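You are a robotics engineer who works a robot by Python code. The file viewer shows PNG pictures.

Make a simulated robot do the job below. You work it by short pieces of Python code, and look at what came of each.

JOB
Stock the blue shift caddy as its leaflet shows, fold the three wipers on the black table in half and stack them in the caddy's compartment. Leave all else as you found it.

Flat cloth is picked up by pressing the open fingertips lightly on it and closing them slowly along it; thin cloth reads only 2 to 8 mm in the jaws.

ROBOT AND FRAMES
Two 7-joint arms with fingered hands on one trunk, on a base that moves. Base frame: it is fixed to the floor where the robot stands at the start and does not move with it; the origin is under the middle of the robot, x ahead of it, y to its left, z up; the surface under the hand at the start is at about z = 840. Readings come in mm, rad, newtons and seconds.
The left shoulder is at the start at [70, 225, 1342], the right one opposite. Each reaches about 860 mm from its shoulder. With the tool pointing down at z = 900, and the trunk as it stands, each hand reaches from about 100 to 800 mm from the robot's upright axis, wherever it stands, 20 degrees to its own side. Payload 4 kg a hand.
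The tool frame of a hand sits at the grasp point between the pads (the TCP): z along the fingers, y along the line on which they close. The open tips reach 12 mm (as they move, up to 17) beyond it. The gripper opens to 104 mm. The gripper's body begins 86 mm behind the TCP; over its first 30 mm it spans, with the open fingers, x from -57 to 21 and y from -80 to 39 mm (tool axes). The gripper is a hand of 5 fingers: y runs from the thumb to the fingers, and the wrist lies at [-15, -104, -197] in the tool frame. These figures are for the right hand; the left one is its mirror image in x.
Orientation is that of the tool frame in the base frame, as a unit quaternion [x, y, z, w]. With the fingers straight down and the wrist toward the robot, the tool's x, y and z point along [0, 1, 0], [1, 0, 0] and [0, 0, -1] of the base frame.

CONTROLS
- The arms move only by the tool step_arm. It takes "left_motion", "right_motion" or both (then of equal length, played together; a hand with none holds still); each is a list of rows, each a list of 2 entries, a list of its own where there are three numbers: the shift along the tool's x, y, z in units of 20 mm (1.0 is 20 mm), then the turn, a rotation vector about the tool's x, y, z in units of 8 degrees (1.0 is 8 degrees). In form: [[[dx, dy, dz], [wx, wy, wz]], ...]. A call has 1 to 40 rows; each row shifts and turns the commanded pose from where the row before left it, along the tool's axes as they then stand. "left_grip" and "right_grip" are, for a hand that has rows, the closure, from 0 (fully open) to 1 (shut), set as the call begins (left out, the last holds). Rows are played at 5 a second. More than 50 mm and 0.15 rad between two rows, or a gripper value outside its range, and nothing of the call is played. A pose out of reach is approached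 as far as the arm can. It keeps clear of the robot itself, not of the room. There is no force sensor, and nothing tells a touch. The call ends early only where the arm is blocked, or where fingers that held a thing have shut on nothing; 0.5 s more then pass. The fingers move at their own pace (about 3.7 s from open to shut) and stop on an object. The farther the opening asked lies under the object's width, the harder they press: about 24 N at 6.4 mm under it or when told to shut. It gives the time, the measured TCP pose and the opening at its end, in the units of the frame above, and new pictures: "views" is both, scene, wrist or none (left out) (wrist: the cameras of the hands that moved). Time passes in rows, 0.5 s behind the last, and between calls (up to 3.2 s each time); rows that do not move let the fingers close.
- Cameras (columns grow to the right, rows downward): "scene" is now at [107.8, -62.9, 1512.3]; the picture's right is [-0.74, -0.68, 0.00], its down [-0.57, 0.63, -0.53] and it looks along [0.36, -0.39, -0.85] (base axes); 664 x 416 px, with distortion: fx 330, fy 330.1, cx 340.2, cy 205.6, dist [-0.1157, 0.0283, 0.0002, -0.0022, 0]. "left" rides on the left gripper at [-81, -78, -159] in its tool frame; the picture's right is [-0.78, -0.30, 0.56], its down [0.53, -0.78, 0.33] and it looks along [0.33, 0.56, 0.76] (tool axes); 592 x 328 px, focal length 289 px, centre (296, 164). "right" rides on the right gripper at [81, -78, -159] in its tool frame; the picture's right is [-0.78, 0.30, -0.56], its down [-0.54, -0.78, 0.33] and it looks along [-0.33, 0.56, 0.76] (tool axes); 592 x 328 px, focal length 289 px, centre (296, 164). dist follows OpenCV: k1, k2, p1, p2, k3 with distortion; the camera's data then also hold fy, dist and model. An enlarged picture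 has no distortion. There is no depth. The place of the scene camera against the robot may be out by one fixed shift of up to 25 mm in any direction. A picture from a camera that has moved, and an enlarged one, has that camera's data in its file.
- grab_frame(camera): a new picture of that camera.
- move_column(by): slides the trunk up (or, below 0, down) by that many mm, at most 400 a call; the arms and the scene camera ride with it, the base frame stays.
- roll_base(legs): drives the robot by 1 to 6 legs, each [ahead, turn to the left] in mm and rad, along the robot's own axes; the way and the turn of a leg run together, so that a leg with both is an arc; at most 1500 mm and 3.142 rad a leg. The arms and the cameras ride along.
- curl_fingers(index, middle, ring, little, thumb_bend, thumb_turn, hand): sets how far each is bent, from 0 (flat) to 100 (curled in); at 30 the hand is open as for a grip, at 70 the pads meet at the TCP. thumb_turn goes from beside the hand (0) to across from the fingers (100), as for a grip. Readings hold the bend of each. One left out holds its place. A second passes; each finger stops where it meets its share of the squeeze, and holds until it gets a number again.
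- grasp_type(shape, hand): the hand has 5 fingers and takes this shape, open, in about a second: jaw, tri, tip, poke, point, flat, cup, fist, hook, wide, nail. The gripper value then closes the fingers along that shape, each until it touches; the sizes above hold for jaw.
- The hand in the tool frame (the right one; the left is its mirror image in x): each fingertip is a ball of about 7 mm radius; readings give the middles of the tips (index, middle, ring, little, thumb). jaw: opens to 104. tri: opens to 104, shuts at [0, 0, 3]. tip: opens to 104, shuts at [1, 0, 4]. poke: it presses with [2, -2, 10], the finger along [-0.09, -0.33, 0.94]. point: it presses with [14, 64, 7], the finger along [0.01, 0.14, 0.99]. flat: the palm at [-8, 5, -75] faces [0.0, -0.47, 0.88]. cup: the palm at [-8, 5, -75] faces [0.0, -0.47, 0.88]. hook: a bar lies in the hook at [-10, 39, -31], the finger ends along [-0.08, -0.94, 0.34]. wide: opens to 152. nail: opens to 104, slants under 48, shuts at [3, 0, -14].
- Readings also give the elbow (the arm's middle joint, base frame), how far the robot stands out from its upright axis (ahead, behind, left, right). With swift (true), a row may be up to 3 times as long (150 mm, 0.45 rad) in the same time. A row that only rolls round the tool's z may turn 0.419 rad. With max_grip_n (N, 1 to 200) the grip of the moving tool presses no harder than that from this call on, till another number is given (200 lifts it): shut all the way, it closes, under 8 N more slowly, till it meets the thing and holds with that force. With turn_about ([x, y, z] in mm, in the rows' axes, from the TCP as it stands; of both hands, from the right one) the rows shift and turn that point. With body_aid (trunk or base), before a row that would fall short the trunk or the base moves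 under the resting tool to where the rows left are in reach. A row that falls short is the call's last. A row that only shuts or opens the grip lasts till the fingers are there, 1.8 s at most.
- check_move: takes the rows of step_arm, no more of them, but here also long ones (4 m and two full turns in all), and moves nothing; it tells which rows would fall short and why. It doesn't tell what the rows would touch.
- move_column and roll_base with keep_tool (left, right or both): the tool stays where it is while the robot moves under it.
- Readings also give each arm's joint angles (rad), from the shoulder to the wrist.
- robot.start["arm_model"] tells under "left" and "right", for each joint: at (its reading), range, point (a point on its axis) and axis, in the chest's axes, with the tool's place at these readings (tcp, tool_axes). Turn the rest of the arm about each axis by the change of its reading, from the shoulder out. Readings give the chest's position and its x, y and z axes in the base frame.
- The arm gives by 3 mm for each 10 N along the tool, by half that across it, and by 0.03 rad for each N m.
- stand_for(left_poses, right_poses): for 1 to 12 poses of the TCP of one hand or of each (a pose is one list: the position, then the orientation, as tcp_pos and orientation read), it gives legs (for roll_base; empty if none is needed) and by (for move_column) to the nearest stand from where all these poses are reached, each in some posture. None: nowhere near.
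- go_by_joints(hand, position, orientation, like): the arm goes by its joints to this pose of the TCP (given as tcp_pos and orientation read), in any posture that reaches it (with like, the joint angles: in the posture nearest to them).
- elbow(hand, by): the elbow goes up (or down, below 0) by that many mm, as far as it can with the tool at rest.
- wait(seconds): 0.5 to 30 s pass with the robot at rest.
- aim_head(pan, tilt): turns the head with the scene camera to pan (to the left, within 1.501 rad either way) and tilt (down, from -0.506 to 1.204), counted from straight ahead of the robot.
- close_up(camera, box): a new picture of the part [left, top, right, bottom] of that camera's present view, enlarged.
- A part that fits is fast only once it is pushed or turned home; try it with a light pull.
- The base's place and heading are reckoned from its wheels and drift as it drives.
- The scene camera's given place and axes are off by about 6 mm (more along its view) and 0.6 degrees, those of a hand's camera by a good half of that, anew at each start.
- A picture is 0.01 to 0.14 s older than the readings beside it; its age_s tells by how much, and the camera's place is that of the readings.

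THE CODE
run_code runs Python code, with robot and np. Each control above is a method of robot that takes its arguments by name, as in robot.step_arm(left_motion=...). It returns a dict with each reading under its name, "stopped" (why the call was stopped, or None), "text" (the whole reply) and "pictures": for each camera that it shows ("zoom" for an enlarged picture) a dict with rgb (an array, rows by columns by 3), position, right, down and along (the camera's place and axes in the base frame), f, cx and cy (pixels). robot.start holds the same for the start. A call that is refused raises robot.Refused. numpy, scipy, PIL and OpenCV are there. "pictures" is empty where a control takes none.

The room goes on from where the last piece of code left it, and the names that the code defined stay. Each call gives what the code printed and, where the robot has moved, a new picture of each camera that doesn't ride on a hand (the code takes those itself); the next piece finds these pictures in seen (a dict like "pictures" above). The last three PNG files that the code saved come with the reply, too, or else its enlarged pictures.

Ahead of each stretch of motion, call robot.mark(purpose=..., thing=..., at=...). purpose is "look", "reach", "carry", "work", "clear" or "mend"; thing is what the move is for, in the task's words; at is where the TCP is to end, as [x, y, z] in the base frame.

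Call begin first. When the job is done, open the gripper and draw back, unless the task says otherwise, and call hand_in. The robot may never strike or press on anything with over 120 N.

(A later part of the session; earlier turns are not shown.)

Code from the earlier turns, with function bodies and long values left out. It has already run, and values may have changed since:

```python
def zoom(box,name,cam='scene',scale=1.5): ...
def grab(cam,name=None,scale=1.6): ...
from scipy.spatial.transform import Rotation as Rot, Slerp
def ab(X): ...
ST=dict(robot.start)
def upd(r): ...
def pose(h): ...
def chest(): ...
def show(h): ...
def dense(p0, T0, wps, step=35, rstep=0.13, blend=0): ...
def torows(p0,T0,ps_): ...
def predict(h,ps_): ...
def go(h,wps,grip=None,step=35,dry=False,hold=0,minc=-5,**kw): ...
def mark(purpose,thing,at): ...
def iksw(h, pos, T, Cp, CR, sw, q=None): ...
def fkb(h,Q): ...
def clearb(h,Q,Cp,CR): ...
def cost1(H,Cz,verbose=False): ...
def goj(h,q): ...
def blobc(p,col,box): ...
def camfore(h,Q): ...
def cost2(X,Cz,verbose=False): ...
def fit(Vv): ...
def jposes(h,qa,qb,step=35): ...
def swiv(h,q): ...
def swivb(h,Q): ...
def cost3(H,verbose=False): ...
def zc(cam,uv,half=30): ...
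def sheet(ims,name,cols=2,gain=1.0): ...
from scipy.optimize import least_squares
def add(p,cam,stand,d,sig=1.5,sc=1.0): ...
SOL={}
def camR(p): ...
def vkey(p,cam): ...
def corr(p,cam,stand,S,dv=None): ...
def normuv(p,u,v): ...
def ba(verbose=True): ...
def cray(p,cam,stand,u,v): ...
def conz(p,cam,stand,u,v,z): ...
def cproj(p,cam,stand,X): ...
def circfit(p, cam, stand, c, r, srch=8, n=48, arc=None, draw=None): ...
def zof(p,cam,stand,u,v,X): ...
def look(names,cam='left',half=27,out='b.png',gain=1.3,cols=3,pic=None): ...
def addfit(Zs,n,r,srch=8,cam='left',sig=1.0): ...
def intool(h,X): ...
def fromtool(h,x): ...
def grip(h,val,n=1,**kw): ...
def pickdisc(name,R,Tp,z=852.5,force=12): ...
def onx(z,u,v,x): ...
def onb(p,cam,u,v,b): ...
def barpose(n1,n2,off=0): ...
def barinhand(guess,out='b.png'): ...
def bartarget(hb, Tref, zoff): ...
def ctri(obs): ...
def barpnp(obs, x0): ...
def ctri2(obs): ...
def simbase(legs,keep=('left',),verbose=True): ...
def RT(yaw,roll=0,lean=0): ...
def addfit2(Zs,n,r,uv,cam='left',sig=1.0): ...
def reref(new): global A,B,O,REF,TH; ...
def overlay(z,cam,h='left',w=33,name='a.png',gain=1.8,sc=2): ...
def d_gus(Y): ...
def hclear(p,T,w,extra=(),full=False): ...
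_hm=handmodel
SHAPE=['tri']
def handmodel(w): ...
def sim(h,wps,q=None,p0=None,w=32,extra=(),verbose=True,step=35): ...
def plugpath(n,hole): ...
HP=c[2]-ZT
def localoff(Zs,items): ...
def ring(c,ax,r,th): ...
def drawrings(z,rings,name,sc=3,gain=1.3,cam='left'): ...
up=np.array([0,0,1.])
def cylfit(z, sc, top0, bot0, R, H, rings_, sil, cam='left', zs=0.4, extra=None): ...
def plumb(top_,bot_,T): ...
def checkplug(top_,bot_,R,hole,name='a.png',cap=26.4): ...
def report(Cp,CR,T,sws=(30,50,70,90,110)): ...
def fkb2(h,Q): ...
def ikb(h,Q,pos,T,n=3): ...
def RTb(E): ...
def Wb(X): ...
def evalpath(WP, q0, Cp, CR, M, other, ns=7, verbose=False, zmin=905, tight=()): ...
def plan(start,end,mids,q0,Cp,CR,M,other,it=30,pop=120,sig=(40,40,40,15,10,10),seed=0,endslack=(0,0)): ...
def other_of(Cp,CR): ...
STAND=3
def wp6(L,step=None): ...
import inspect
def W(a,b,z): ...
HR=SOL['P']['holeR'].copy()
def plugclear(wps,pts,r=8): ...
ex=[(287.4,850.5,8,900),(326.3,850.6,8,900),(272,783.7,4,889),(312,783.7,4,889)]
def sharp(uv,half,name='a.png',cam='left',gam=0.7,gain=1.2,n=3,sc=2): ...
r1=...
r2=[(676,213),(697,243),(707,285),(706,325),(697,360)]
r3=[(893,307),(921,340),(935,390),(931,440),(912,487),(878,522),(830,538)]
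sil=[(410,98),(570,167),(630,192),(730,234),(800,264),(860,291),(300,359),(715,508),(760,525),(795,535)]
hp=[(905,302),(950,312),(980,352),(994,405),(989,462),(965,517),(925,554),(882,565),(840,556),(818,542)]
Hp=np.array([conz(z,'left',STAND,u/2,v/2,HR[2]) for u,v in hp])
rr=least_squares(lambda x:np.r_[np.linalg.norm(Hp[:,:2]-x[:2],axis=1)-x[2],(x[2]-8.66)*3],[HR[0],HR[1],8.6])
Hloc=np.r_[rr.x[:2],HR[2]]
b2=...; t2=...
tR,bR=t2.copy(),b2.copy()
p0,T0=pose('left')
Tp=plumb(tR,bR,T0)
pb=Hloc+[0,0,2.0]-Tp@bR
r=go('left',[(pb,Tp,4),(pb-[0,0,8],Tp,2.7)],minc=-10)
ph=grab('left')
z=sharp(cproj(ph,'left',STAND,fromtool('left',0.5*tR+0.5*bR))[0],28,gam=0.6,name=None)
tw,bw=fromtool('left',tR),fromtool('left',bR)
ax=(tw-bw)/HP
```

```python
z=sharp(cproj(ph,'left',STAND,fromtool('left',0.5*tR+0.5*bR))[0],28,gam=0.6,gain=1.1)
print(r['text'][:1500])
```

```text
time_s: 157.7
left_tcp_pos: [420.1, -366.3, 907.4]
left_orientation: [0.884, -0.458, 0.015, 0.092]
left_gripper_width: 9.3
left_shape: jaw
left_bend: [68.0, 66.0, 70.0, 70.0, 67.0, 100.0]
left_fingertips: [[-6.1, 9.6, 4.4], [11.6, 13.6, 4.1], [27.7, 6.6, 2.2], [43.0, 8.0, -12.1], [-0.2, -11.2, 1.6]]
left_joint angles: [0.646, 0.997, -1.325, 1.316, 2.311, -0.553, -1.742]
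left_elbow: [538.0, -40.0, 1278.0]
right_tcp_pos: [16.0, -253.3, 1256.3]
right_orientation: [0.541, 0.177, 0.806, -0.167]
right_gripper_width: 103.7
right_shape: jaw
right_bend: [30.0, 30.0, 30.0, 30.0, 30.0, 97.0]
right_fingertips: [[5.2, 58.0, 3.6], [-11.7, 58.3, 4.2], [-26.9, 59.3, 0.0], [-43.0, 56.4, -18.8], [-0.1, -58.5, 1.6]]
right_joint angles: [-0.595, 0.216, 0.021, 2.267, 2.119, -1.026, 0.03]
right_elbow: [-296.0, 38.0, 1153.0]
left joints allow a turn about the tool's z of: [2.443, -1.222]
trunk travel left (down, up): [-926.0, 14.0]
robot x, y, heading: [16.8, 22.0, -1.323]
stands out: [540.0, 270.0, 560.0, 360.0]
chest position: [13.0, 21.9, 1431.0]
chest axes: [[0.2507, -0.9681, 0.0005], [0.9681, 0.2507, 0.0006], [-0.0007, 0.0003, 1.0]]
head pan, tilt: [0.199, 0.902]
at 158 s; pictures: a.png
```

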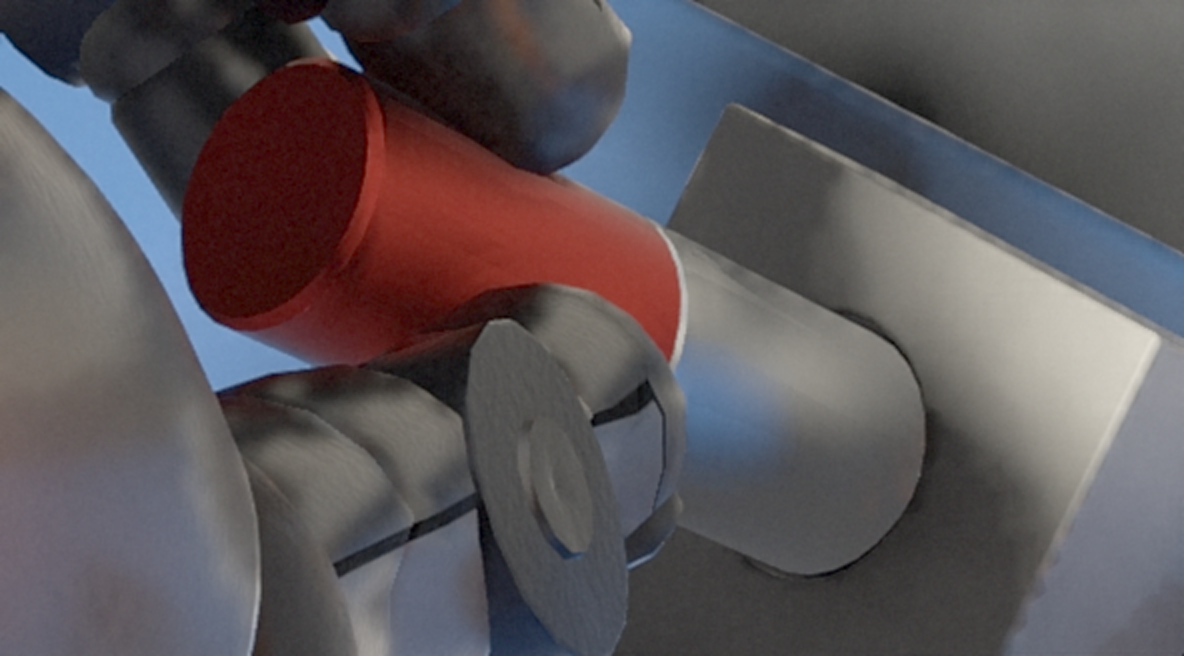

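```python
r1=[(315,64),(348,78),(364,115),(365,170),(350,225),(322,275),(282,308),(243,318),(208,307),(187,272),(183,220),(198,160),(232,103),(275,73)]
r2=[(650,221),(671,250),(681,292),(679,332),(671,363)]
r3=[(885,340),(912,372),(925,420),(920,470),(900,520),(865,558),(820,573)]
sil=[(400,96),(560,177),(620,207),(700,245),(770,279),(840,315),(260,340),(300,358),(685,528),(730,548),(770,565)]
for rings in ([(r1,0,0.05,7.55,0.1),(r2,26.0,0.1,8.03,0.1)],[(r1,0,0.05,7.55,0.1),(r2,26.0,0.1,8.03,0.1),(r3,49.9,0.1,7.97,0.1)]):
    t2,b2=cylfit(z,2,tR,bR,8,HP,rings,sil,zs=3)
    print(t2,b2,'bot-hole',fromtool('left',b2)-Hloc)
print(Hloc-cray(z,'left',STAND,400,200)[0])
```

```text
rms 0.87 tilt deg [-3.2 -3.1] sd [0.15, 0.45] rings [-0.0, 7.5, 26.0, 8.04] top moved [-0.9 -1.3  1.8] bottom moved [2.2 1.5 1.9]
[ 7.3  6.1 -8. ] [ 1.2 -5.2 40.9] bot-hole [0.5 1.  0. ]
rms 0.90 tilt deg [-3.2 -3.2] sd [0.12, 0.34] rings [0.0, 7.5, 25.98, 8.03, 49.91, 8.0] top moved [-0.9 -1.2  1.9] bottom moved [2.2 1.6 2. ]
[ 7.3  6.  -8. ] [ 1.1 -5.3 40.8] bot-hole [0.6 1.1 0.1]
[ -25.  -139.6 -178.5]
at 158 s; pictures: none, as the robot has not moved
```

```python
print(robot.check_move(left_motion=[[[0,0,0],[0,0,0]]])['text'])
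print([fromtool('left',t).round(1).tolist() for t in ST['left_fingertips']])
print([(pb-[0,0,8]+Tp@np.array(t)).round(1).tolist() for t in ST['left_fingertips']])
```

```text
every row is in reach
left fingertips at the last pose, as now bent (base frame): [[409.0, -366.0, 900.0], [417.0, -382.0, 902.0], [432.0, -391.0, 906.0], [440.0, -402.0, 921.0], [430.0, -359.0, 899.0]]
[[408.5, -367.6, 903.8], [415.5, -384.0, 906.7], [430.7, -392.8, 909.3], [439.2, -403.4, 925.2], [429.0, -360.1, 904.1]]
[[409.9, -367.1, 899.7], [416.9, -383.6, 902.6], [432.0, -392.3, 905.3], [440.5, -402.9, 921.3], [430.4, -359.7, 900.1]]
at 158 s; pictures: scene
```

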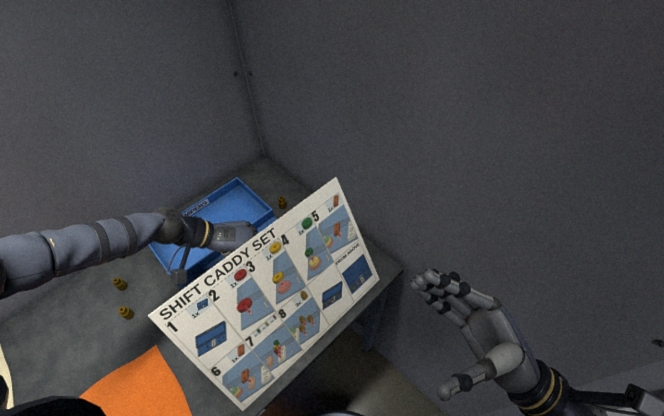

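```python
import re,ast
def cmdpose(h,n=14,L=2.5):
    rng=np.random.default_rng(1); D=[];F=[]; tips=np.array(ST[h+'_fingertips'])
    for i in range(n):
        d=rng.uniform(-L,L,3); t=robot.check_move(**{h+'_motion':[[d.tolist(),[0,0,0]]]})['text']
        if not t.startswith('every row'): continue
        F.append(np.array(ast.literal_eval(re.search(r'\[\[.*\]\]',t).group(0)))); D.append(d*20+tips)
    D=np.vstack(D);F=np.vstack(F); R,_=Rot.align_vectors(F-F.mean(0),D-D.mean(0)); T=R.as_matrix(); p=F.mean(0)-T@D.mean(0)
    p0,T0=pose(h); print('cmd-meas',np.round(p-p0,2).tolist(),np.round(np.degrees(Rot.from_matrix(T@T0.T).as_rotvec()),2).tolist(),'res %.2f'%(F-p-D@T.T).std(),len(F)//5)
    return p,T
CMD={'left':cmdpose('left'),'right':None}
def go(h,wps,grip=None,step=35,dry=False,hold=0,minc=-5,**kw):
    p0,T0=CMD[h] if CMD.get(h) is not None else pose(h); ps_=dense(p0,T0,wps,step); ps_+= [ps_[-1]]*hold
    c=predict(h,ps_); rows=torows(p0,T0,ps_)
    if dry:
        print(robot.check_move(**{h+'_motion':rows})['text']); return
    if min(c[0],c[1])<minc: raise RuntimeError('too close')
    a={h+'_motion':rows}
    if grip is not None: a[h+'_grip']=grip
    r=upd(robot.step_arm(**a,**kw)); show(h)
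    CMD[h]=None if r.get('stopped') else ps_[-1]
    print('meas-cmd',np.round(pose(h)[0]-ps_[-1][0],1).tolist()); return r
print(CMD['left'][0]-(pb-[0,0,8]))
```

```text
cmd-meas [1.04, 1.46, -4.21] [0.19, -0.1, -0.07] res 0.51 14
[-0.3  1.  -0.1]
at 158 s; pictures: scene
```

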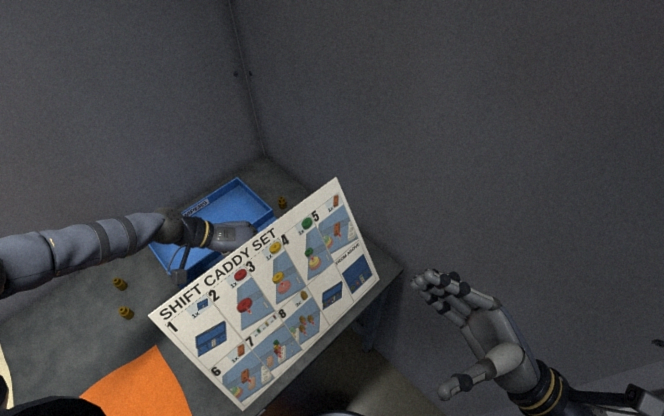

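```python
mark('mend','red plug',HR+[0,0,25])
tR,bR=0.7*t2+0.3*tR,0.7*b2+0.3*bR
p0,T0=CMD['left']; Tp=plumb(tR,bR,T0)
pb=Hloc+[0,0,2.0]-Tp@bR
pm=pose('left')[0]+[0,0,1.0]
r=go('left',[(pm,T0,6),(pb,Tp,4)],minc=-10)
print(ST['left_fingertips'])
ph=grab('left')
z=sharp(cproj(ph,'left',STAND,fromtool('left',0.5*tR+0.5*bR))[0],28,gam=0.6,gain=1.1)
tw,bw=fromtool('left',tR),fromtool('left',bR); ax=(tw-bw)/HP
drawrings(z,[(tw,ax,7.55,(255,0,0)),(tw-26.05*ax,ax,8,(255,0,255)),(bw+0.55*ax,ax,8,(0,255,0)),(Hloc,up,8.7,(0,128,255))],'b.png',gain=1.8,sc=2)
print(bw-Hloc,np.degrees(ax[:2]))
```

```text
predict left 2 rows; leaflet (51, 'cam') wall (217, 'fing') err 0 elbow [ 251.  491. 1273.] [0.59, 1.0, -1.25, 1.3, 2.39, -0.59, -1.85]
left abz [251.6 842.8 909.2] yaw -126.5 tilt 13.6 w 7.0 q [0.58, 1.0, -1.24, 1.3, 2.38, -0.58, -1.84] ((59, 'cam'), (218, 'fore'), array([ 252.,  490., 1272.])) chest z 1430.9
meas-cmd [0.3, 0.3, -0.5]
[[-6.3, 8.7, 3.7], [11.0, 12.6, 4.8], [27.7, 6.6, 2.2], [43.0, 8.0, -12.1], [-0.5, -11.9, 2.5]]
[0.3 0.2 1.5] [-0.   0.1]
at 159 s; pictures: scene, a.png, b.png
```

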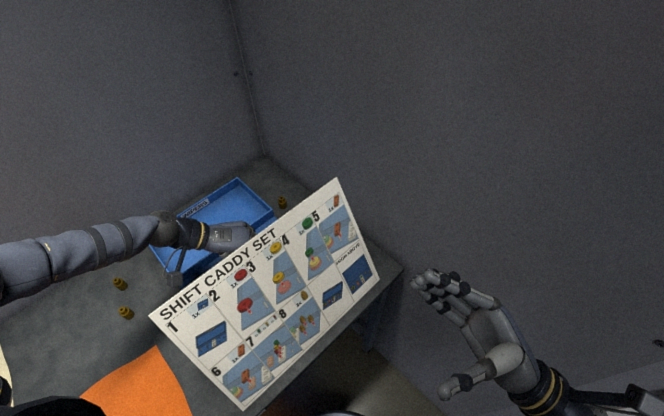

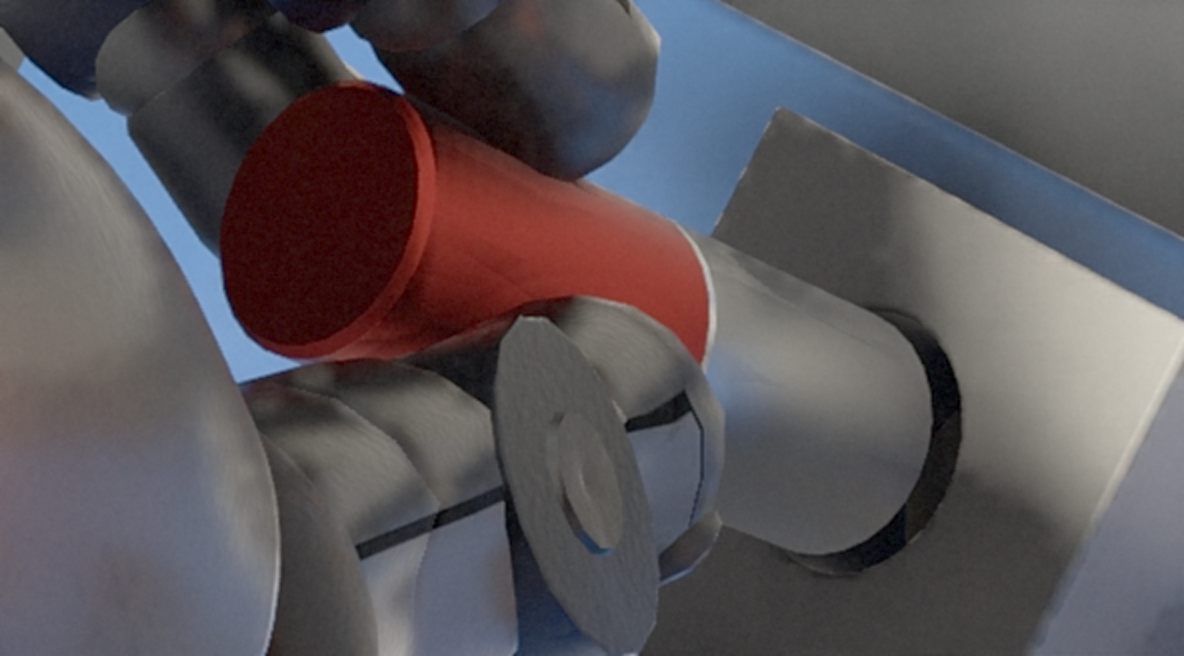

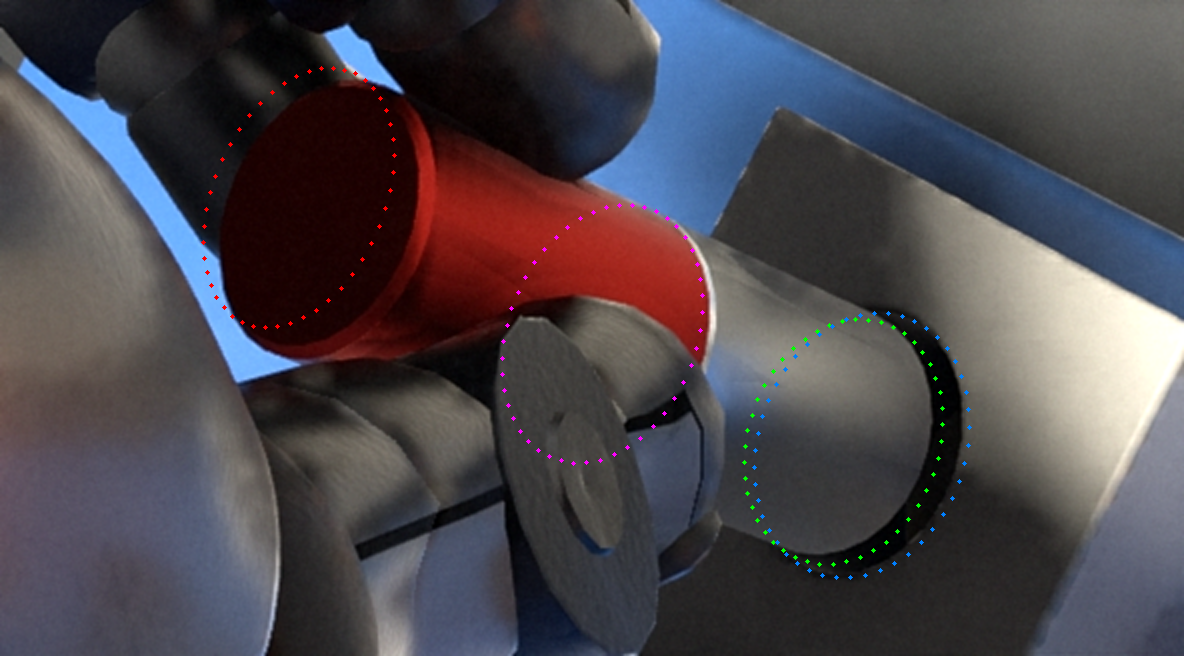

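```python
r1=[(355,86),(390,96),(412,132),(418,188),(406,247),(378,300),(338,336),(296,347),(256,335),(229,302),(221,246),(236,183),(270,126),(312,94)]
r2=[(679,227),(700,257),(710,300),(708,338),(701,365)]
r3=[(890,325),(917,357),(931,405),(927,455),(908,503),(873,538),(822,554)]
sil=[(425,112),(590,184),(640,207),(725,247),(790,276),(860,309),(310,364),(728,529),(760,542),(790,551)]
hp=[(872,309),(915,319),(947,360),(961,412),(956,470),(932,524),(893,561),(850,574),(810,568),(783,551)]
def fithole(z,hp,H0,R=8.66,sc=2):
    Hp=np.array([conz(z,'left',STAND,u/sc,v/sc,H0[2]) for u,v in hp])
    rr=least_squares(lambda x:np.r_[np.linalg.norm(Hp[:,:2]-x[:2],axis=1)-x[2],(x[2]-R)*3],[H0[0],H0[1],R]); print('hole',np.round(rr.x-[H0[0],H0[1],0],2).tolist(),'%.2f'%rr.fun.std())
    return np.r_[rr.x[:2],H0[2]]
Hloc=fithole(z,hp,HR)
for zs in (0.2,3):
    t2,b2=cylfit(z,2,tR,bR,8,HP,[(r1,0,0.05,7.52,0.1),(r2,26.0,0.1,8.03,0.1),(r3,49.9,0.1,7.98,0.1)],sil,zs=zs)
    print(t2,b2,'bot-hole',np.round(fromtool('left',b2)-Hloc,2).tolist())
```

```text
hole [-0.23, 0.22, 8.68] 0.14
rms 0.98 tilt deg [1.5 3.8] sd [0.09, 0.23] rings [0.03, 7.45, 25.92, 8.02, 49.89, 7.96] top moved [ 0.9  2.  -0.1] bottom moved [-0.4 -1.3 -0.1]
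[ 6.   3.6 -8. ] [ 1.8 -3.6 41.9] bot-hole [0.01, -0.59, 1.44]
rms 0.86 tilt deg [1.4 3.2] sd [0.11, 0.36] rings [0.01, 7.56, 25.96, 8.06, 49.88, 7.97] top moved [ 0.6  0.5 -1.5] bottom moved [-0.7 -2.3 -1.4]
[ 6.8  4.5 -6.3] [ 2.3 -3.1 43.5] bot-hole [-0.23, -1.63, 0.06]
at 159 s; pictures: none, as the robot has not moved
```

```python
tR,bR=t2.copy(),b2.copy()
p0,T0=CMD['left']
r=go('left',[(p0+[0.2,1.0,0],T0,4),(p0+[0.2,1.0,-3],T0,1.5)],minc=-10)
print(ST['left_fingertips'])
ph=grab('left')
z=sharp(cproj(ph,'left',STAND,fromtool('left',0.5*tR+0.5*bR))[0],28,gam=0.6,gain=1.1)
tw,bw=fromtool('left',tR),fromtool('left',bR); ax=(tw-bw)/HP
drawrings(z,[(tw,ax,7.55,(255,0,0)),(tw-26.05*ax,ax,8,(255,0,255)),(bw+0.55*ax,ax,8,(0,255,0)),(Hloc,up,8.7,(0,128,255))],'b.png',gain=1.8,sc=2)
print(bw-Hloc,np.degrees(ax[:2]))
```

```text
predict left 3 rows; leaflet (58, 'cam') wall (219, 'fore') err 0 elbow [ 251.  490. 1270.] [0.58, 1.0, -1.24, 1.29, 2.39, -0.59, -1.85]
left abz [251.5 842.  906.6] yaw -126.6 tilt 13.6 w 8.2 q [0.57, 1.0, -1.24, 1.29, 2.39, -0.59, -1.85] ((60, 'cam'), (218, 'fore'), array([ 251.,  489., 1270.])) chest z 1430.9
meas-cmd [0.3, 0.1, -0.1]
[[-5.1, 10.0, 3.5], [11.0, 12.6, 4.8], [27.7, 6.6, 2.2], [43.0, 8.0, -12.1], [-0.5, -11.9, 2.5]]
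[-0.  -0.8 -2.5] [1.3 3.2]
at 160 s; pictures: scene, a.png, b.png
```

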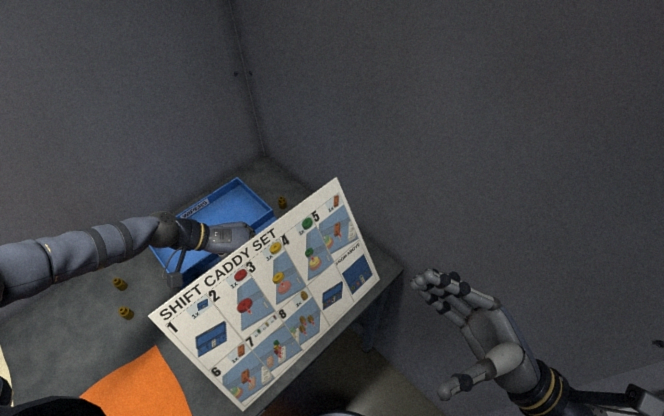

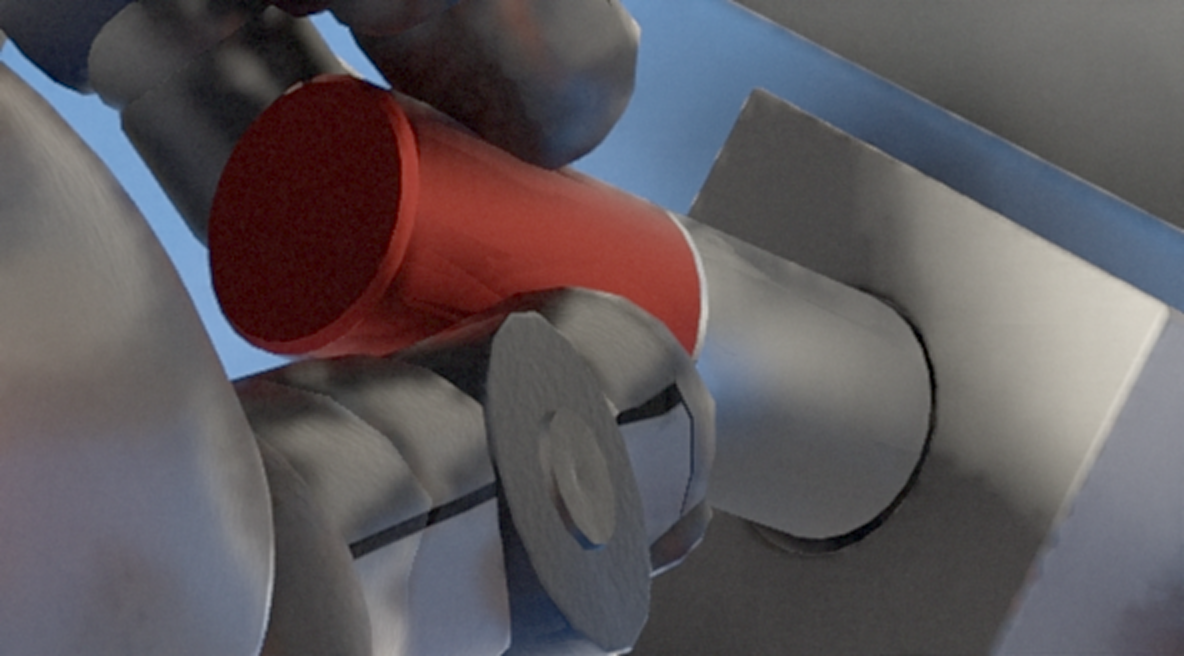

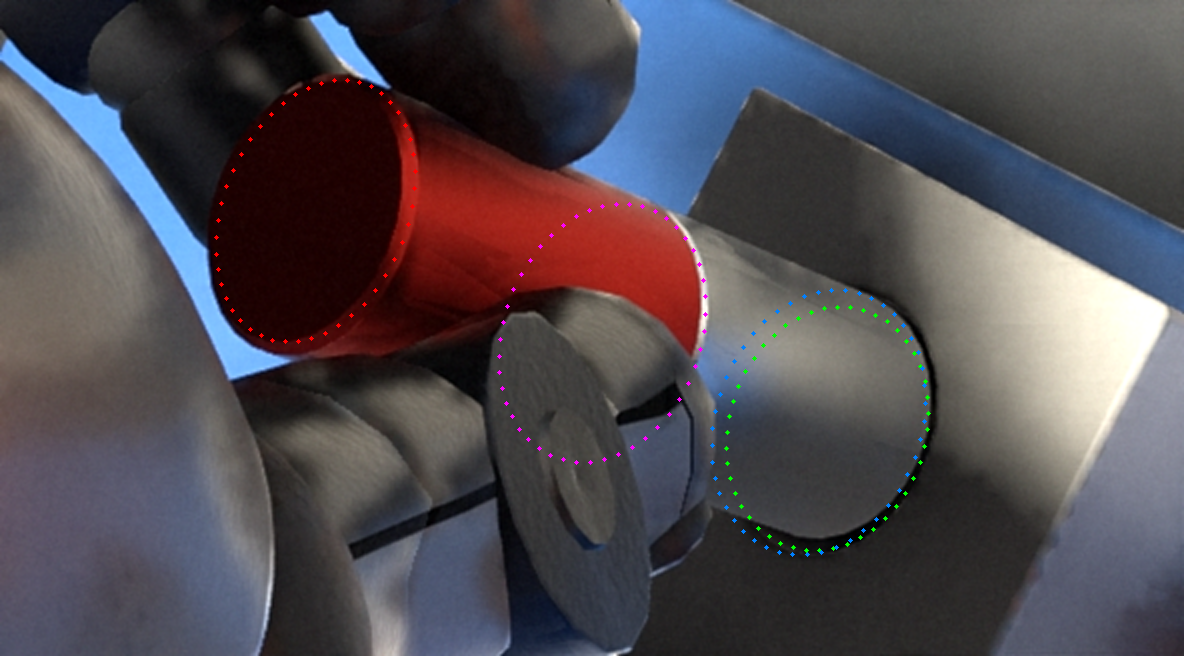

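```python
mark('carry','red plug',HR+[0,0,25])
p0,T0=CMD['left']; Tp=plumb(tR,bR,T0); Tm=Slerp([0,1],Rot.from_matrix([T0,Tp]))(0.7).as_matrix()
foot=p0+T0@bR
r=go('left',[(foot+[0,0.2,-3]-T0@bR,T0,1.5),(foot+[0,0.2,-9]-Tm@bR,Tm,2)],minc=-10)
print(ST['left_fingertips'])
z=checkplug(tR,bR,8,Hloc,'a.png',cap=26)
```

```text
predict left 6 rows; leaflet (60, 'cam') wall (218, 'fing') err 0 elbow [ 252.  500. 1269.] [0.61, 0.97, -1.29, 1.27, 2.34, -0.58, -1.79]
left abz [251.1 844.  897.6] yaw -126.2 tilt 11.2 w 8.2 q [0.61, 0.97, -1.28, 1.26, 2.34, -0.59, -1.79] ((60, 'cam'), (218, 'fing'), array([ 251.,  500., 1268.])) chest z 1430.9
meas-cmd [0.0, -0.2, -0.4]
[[-5.1, 10.0, 3.5], [11.5, 10.7, 4.0], [27.7, 6.6, 2.2], [43.0, 8.0, -12.1], [-0.5, -11.9, 2.5]]
bottom - hole [ -0.4  -0.9 -11.9] tilt [0.4 1. ]
at 161 s; pictures: scene, a.png
```

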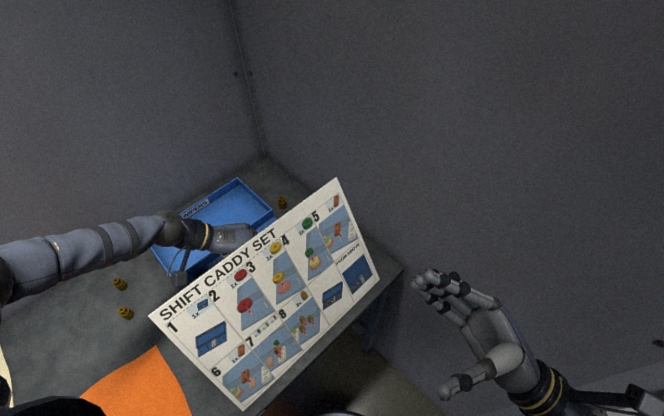

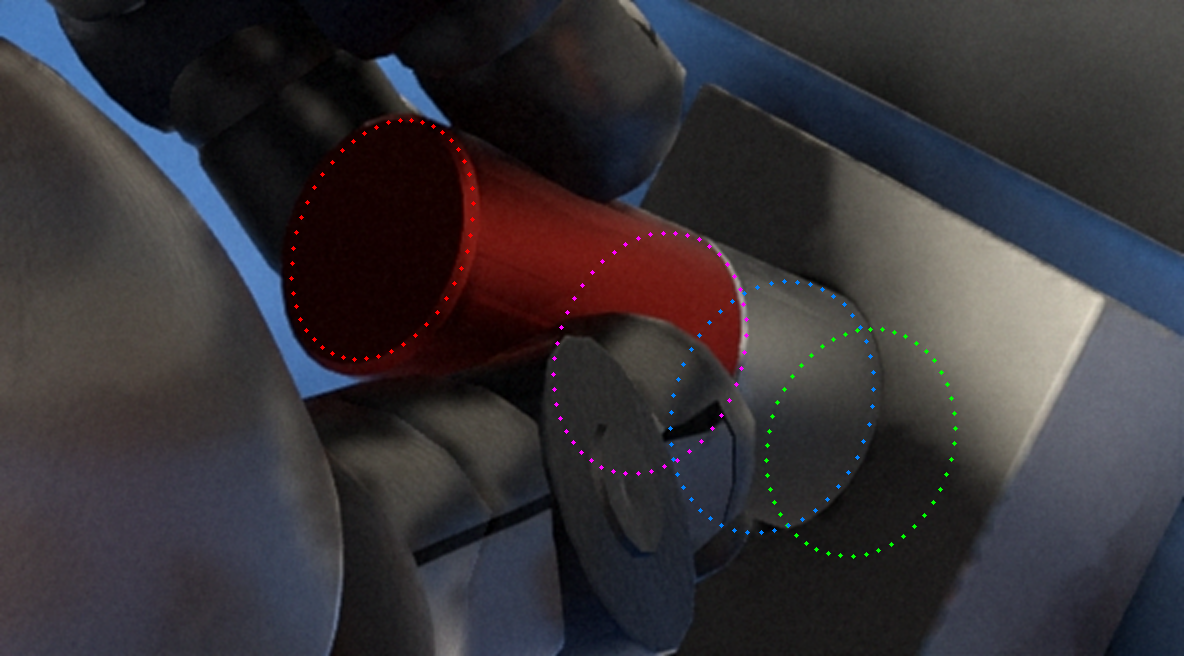

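```python
p0,T0=CMD['left']
r=go('left',[(p0+[0,0.2,-7],T0,2.4)],minc=-10)
z=checkplug(tR,bR,8,Hloc,'a.png',cap=26)
print(ST['left_fingertips'])
```

```text
predict left 3 rows; leaflet (61, 'cam') wall (218, 'fing') err 0 elbow [ 249.  502. 1264.] [0.6, 0.96, -1.27, 1.24, 2.34, -0.59, -1.81]
left abz [250.6 843.9 890.9] yaw -126.1 tilt 11.3 w 8.2 q [0.59, 0.95, -1.27, 1.24, 2.34, -0.59, -1.81] ((63, 'cam'), (218, 'fing'), array([ 248.,  502., 1263.])) chest z 1430.9
meas-cmd [-0.5, -0.2, -0.1]
bottom - hole [ -0.9  -0.7 -18.6] tilt [0.5 1.1]
[[-5.1, 10.0, 3.5], [10.9, 12.1, 4.1], [27.7, 6.6, 2.2], [43.0, 8.0, -12.1], [-0.5, -11.9, 2.5]]
at 162 s; pictures: scene, a.png
```

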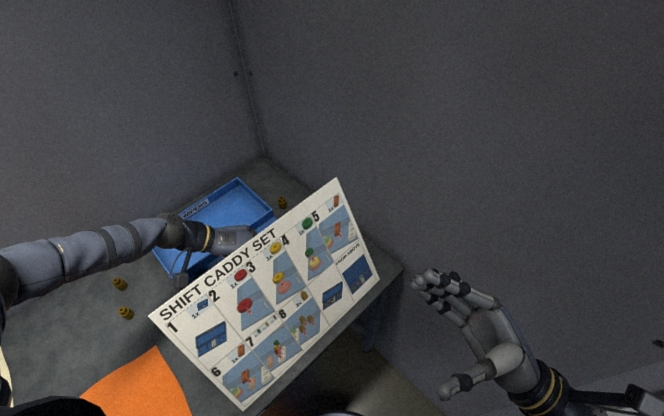

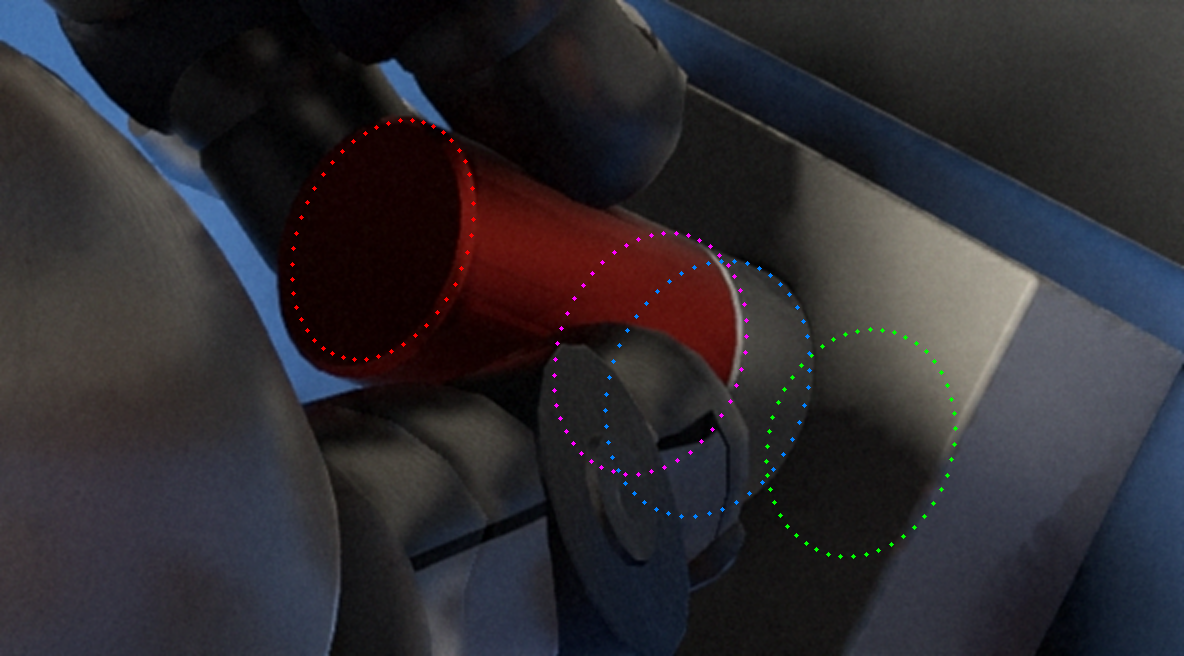

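```python
ps=grab('scene')
Zs=look([('b1',SOL['P']['bush1']-[0,0,18]),('b2',SOL['P']['bush2']-[0,0,18]),('b3',SOL['P']['bush3']-[0,0,18])],cam='scene',pic=ps,half=20,out='a.png',gain=1.5)
z=zoom([225,300,345,375],'b.png',scale=2)
z=zoom([300,250,400,320],'c.png',scale=2)
```

```text
at 162 s; pictures: a.png, b.png, c.png
```

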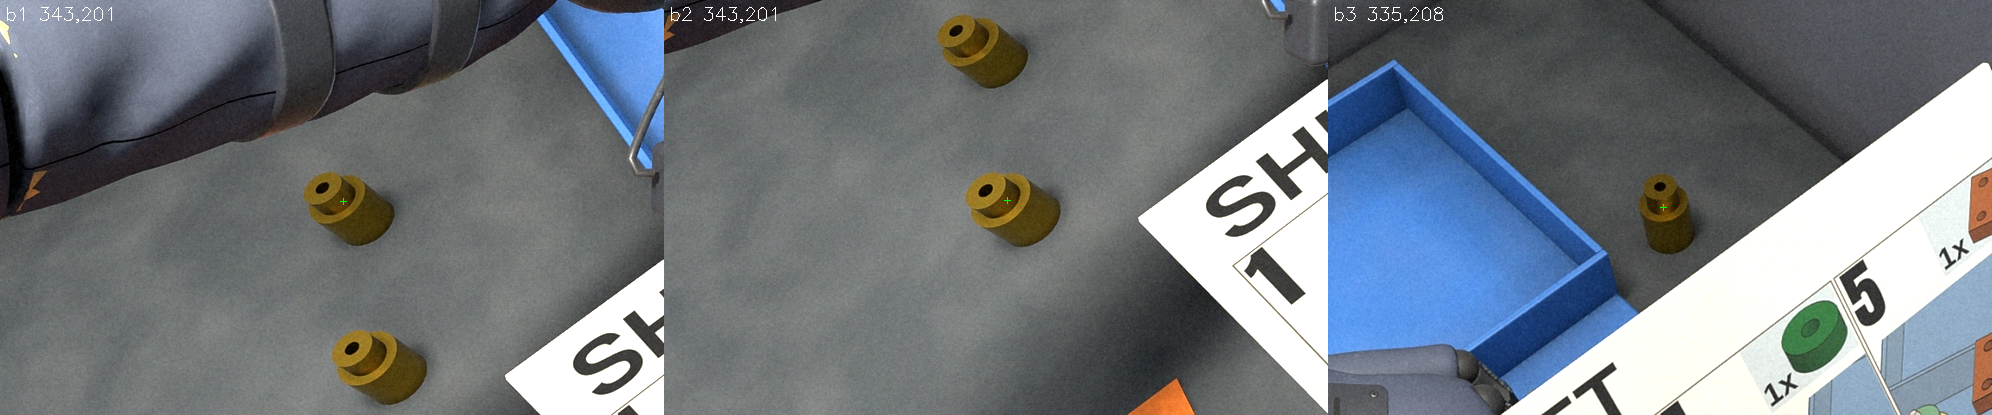

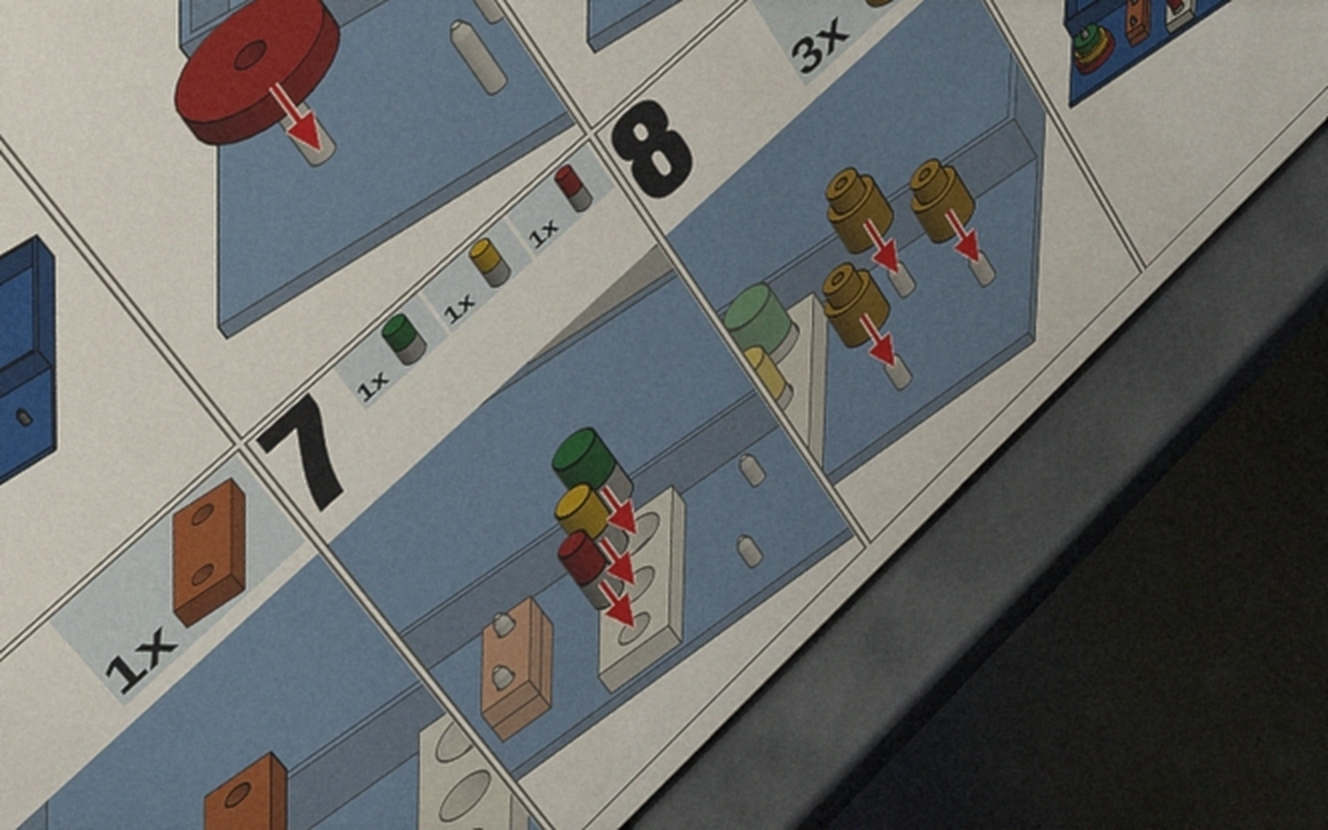

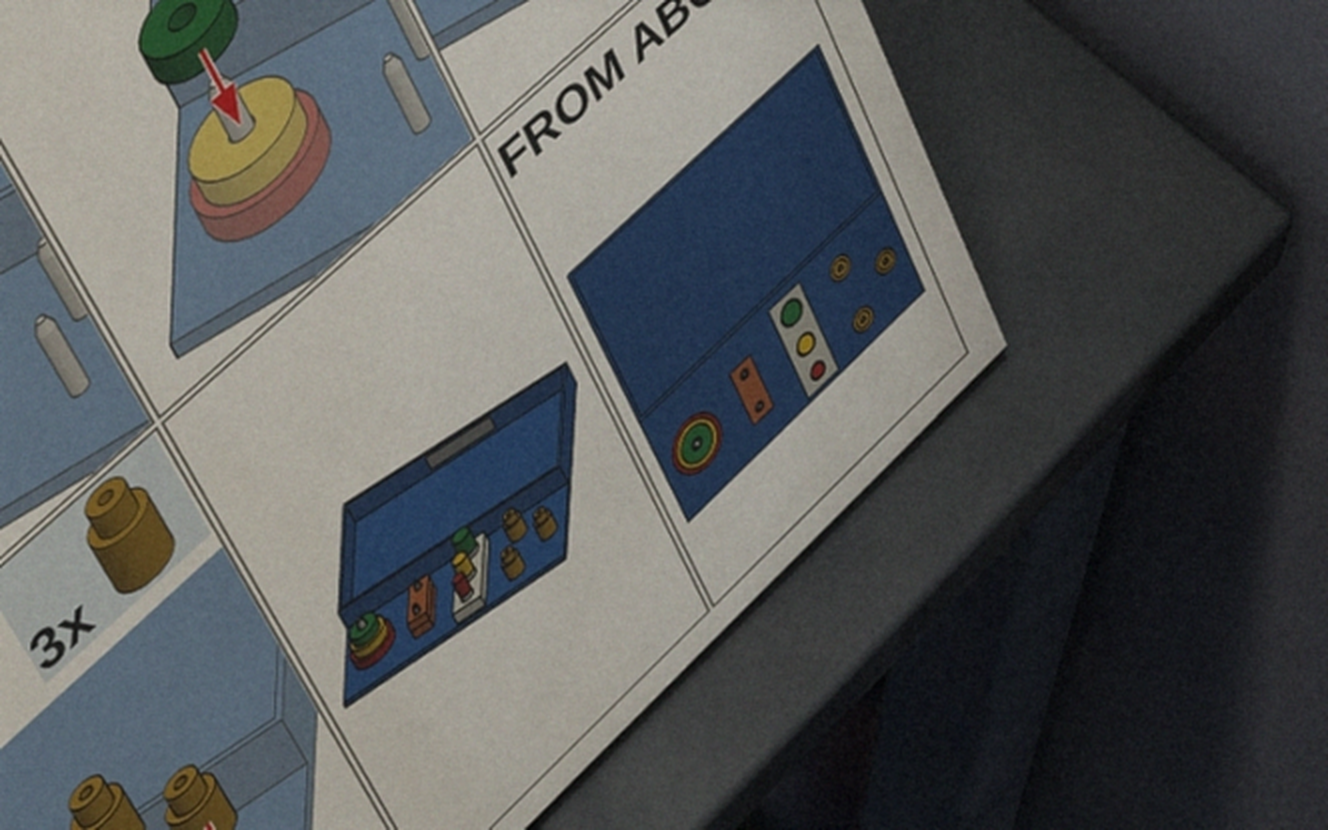

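```python
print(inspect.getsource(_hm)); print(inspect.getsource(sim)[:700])
SHAPE[0]='tri'
EX=[(254.3,850.5,8,900),(287.4,850.5,9.5,900),(326.3,850.6,11.5,900),(272,783.7,4,889),(312,783.7,4,889),(292.5,713.8,5,905)]
PG={n:ab(SOL['P'][n]) for n in ('bpf','bpn','bpr')}
for n in PG:
    ex=EX+[(PG[m][0],PG[m][1],11.5,886) for m in PG if m!=n]+[(359,b_,2,879) for b_ in range(860,990,6)]
    for lean in (0,-8,8):
        print(n,lean,[(y,)+tuple(round(x[0]) for x in hclear(W(PG[n][0],PG[n][1],873),RT(y,0,lean),33,ex,True))[::2] for y in (-70,-80,-90,-100,-110,-120,-130)])
```

```text
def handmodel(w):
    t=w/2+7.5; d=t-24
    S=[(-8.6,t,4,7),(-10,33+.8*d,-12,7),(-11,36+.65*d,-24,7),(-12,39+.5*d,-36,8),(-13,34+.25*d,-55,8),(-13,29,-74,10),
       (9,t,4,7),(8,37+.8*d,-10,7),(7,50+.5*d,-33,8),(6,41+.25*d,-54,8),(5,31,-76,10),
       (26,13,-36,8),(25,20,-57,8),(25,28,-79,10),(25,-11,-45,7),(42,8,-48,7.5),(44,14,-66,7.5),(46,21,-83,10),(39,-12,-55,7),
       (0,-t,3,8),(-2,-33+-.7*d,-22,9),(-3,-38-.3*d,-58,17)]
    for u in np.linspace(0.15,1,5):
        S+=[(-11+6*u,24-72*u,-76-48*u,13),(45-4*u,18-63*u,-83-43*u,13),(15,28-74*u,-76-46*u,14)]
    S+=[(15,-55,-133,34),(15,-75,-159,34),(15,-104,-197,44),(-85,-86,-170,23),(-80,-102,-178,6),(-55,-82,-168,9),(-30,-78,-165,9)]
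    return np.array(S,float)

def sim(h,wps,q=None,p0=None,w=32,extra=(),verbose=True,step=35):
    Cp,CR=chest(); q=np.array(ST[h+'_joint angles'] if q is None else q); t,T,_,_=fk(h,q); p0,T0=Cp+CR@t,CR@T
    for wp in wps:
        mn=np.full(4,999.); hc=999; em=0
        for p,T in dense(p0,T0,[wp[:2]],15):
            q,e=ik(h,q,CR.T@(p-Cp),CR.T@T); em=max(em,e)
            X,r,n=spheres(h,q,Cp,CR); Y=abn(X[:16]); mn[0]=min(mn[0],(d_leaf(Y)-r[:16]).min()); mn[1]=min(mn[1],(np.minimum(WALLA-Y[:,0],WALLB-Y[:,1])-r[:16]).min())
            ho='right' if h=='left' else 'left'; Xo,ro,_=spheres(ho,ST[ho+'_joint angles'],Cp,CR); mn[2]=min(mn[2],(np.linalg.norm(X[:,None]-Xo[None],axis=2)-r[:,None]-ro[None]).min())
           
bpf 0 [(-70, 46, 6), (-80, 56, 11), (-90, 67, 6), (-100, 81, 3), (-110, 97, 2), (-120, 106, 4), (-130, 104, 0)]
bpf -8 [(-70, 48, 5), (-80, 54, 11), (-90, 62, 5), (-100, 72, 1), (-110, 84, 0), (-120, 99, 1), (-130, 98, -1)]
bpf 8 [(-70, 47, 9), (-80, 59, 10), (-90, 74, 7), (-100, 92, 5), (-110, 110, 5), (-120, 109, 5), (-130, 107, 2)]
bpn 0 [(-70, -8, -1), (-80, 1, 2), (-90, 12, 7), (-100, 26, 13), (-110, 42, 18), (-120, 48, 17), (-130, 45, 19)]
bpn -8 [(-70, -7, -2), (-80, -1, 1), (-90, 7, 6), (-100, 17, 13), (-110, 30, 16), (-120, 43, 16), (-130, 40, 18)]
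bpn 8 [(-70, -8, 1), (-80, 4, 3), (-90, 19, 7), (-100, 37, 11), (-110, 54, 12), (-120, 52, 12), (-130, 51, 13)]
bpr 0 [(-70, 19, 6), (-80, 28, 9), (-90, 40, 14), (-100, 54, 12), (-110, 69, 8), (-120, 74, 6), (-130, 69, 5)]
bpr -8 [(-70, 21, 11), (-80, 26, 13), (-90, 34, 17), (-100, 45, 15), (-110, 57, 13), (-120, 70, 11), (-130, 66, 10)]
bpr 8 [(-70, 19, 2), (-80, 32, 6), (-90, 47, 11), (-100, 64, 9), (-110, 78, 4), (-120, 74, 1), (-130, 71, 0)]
at 162 s; pictures: none, as the robot has not moved
```

```python
WL=[(359,b_,2,879) for b_ in range(676,987,5)]+[(a_,984,2,879) for a_ in range(359,531,5)]+[(a_,677,2,879) for a_ in range(359,531,5)]
B3=ab(SOL['P']['bush3'])
for lean in (0,-8,8):
    print(lean,[(y,)+tuple(round(x[0]) for x in hclear(W(B3[0],B3[1],866),RT(y,0,lean),33,WL,True)) for y in (-30,-45,-60,-70,-80,-90,-100)])
Cp,CR=chest()
for dz in (0,-40,-60,-80):
  for y,lean in ((-45,0),(-60,0),(-75,0),(-90,0),(-60,8),(-75,8),(-90,8)):
    out=[]
    for sw in (70,90,110):
        res=iksw('left',W(B3[0],B3[1],866),RT(y,0,lean),Cp+[0,0,dz],CR,sw)
        if res is None: out.append(None); continue
        out.append((sw,round(res[0][3],2),clearb('left',res[0][None],Cp+[0,0,dz],CR)[0][0,:2].round().tolist()))
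    print(dz,y,lean,out)
```

```text
0 [(-30, 82, 46, 20), (-45, 81, 55, 13), (-60, 84, 51, 6), (-70, 91, 47, 3), (-80, 100, 43, 3), (-90, 112, 41, 3), (-100, 126, 41, 3)]
-8 [(-30, 99, 33, 20), (-45, 90, 52, 14), (-60, 90, 47, 10), (-70, 93, 43, 9), (-80, 98, 39, 8), (-90, 107, 37, 8), (-100, 118, 37, 8)]
8 [(-30, 68, 57, 20), (-45, 73, 59, 11), (-60, 72, 56, 2), (-70, 83, 51, -2), (-80, 100, 48, -2), (-90, 119, 46, -2), (-100, 136, 46, -2)]
0 -45 0 [None, None, None]
0 -60 0 [None, None, None]
0 -75 0 [None, None, None]
0 -90 0 [None, None, None]
0 -60 8 [(70, np.float64(0.4), [21.0, 31.0]), (90, np.float64(0.4), [29.0, 31.0]), (110, np.float64(0.4), [36.0, 31.0])]
0 -75 8 [None, None, None]
0 -90 8 [None, None, None]
-40 -45 0 [(70, np.float64(0.65), [21.0, 36.0]), (90, np.float64(0.65), [38.0, 36.0]), (110, np.float64(0.65), [49.0, 36.0])]
-40 -60 0 [(70, np.float64(0.59), [28.0, 28.0]), (90, np.float64(0.59), [46.0, 28.0]), (110, np.float64(0.59), [57.0, 28.0])]
-40 -75 0 [(70, np.float64(0.37), [35.0, 24.0]), (90, np.float64(0.37), [45.0, 24.0]), (110, np.float64(0.37), [53.0, 24.0])]
-40 -90 0 [None, None, None]
-40 -60 8 [(70, np.float64(0.74), [16.0, 31.0]), (90, np.float64(0.74), [41.0, 31.0]), (110, np.float64(0.74), [54.0, 31.0])]
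-40 -75 8 [(70, np.float64(0.56), [23.0, 26.0]), (90, np.float64(0.56), [45.0, 26.0]), (110, np.float64(0.56), [58.0, 26.0])]
-40 -90 8 [None, None, None]
-60 -45 0 [(70, np.float64(0.77), [13.0, 36.0]), (90, np.float64(0.77), [42.0, 36.0]), (110, np.float64(0.77), [54.0, 36.0])]
-60 -60 0 [(70, np.float64(0.71), [17.0, 28.0]), (90, np.float64(0.71), [48.0, 28.0]), (110, np.float64(0.71), [64.0, 28.0])]
-60 -75 0 [(70, np.float64(0.56), [23.0, 24.0]), (90, np.float64(0.56), [46.0, 24.0]), (110, np.float64(0.56), [64.0, 24.0])]
-60 -90 0 [None, None, None]
-60 -60 8 [(70, np.float64(0.84), [6.0, 31.0]), (90, np.float64(0.84), [44.0, 31.0]), (110, np.float64(0.84), [60.0, 31.0])]
-60 -75 8 [(70, np.float64(0.7), [12.0, 26.0]), (90, np.float64(0.7), [43.0, 26.0]), (110, np.float64(0.7), [65.0, 26.0])]
-60 -90 8 [(70, np.float64(0.35), [22.0, 25.0]), (90, np.float64(0.35), [34.0, 25.0]), (110, np.float64(0.35), [46.0, 25.0])]
-80 -45 0 [(70, np.float64(0.86), [5.0, 36.0]), (90, np.float64(0.86), [44.0, 36.0]), (110, np.float64(0.86), [58.0, 36.0])]
-80 -60 0 [(70, np.float64(0.81), [9.0, 28.0]), (90, np.float64(0.81), [45.0, 28.0]), (110, np.float64(0.81), [68.0, 28.0])]
-80 -75 0 [(70, np.float64(0.68), [14.0, 24.0]), (90, np.float64(0.68), [44.0, 24.0]), (110, np.float64(0.68), [70.0, 24.0])]
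-80 -90 0 [(70, np.float64(0.41), [21.0, 24.0]), (90, np.float64(0.41), [36.0, 24.0]), (110, np.float64(0.41), [50.0, 24.0])]
-80 -60 8 [(70, np.float64(0.93), [0.0, 31.0]), (90, np.float64(0.93), [42.0, 31.0]), (110, np.float64(0.93), [63.0, 31.0])]
-80 -75 8 [(70, np.float64(0.8), [5.0, 26.0]), (90, np.float64(0.8), [41.0, 26.0]), (110, np.float64(0.8), [71.0, 26.0])]
-80 -90 8 [(70, np.float64(0.55), [12.0, 25.0]), (90, np.float64(0.55), [35.0, 25.0]), (110, np.float64(0.55), [55.0, 25.0])]
at 162 s; pictures: none, as the robot has not moved
```

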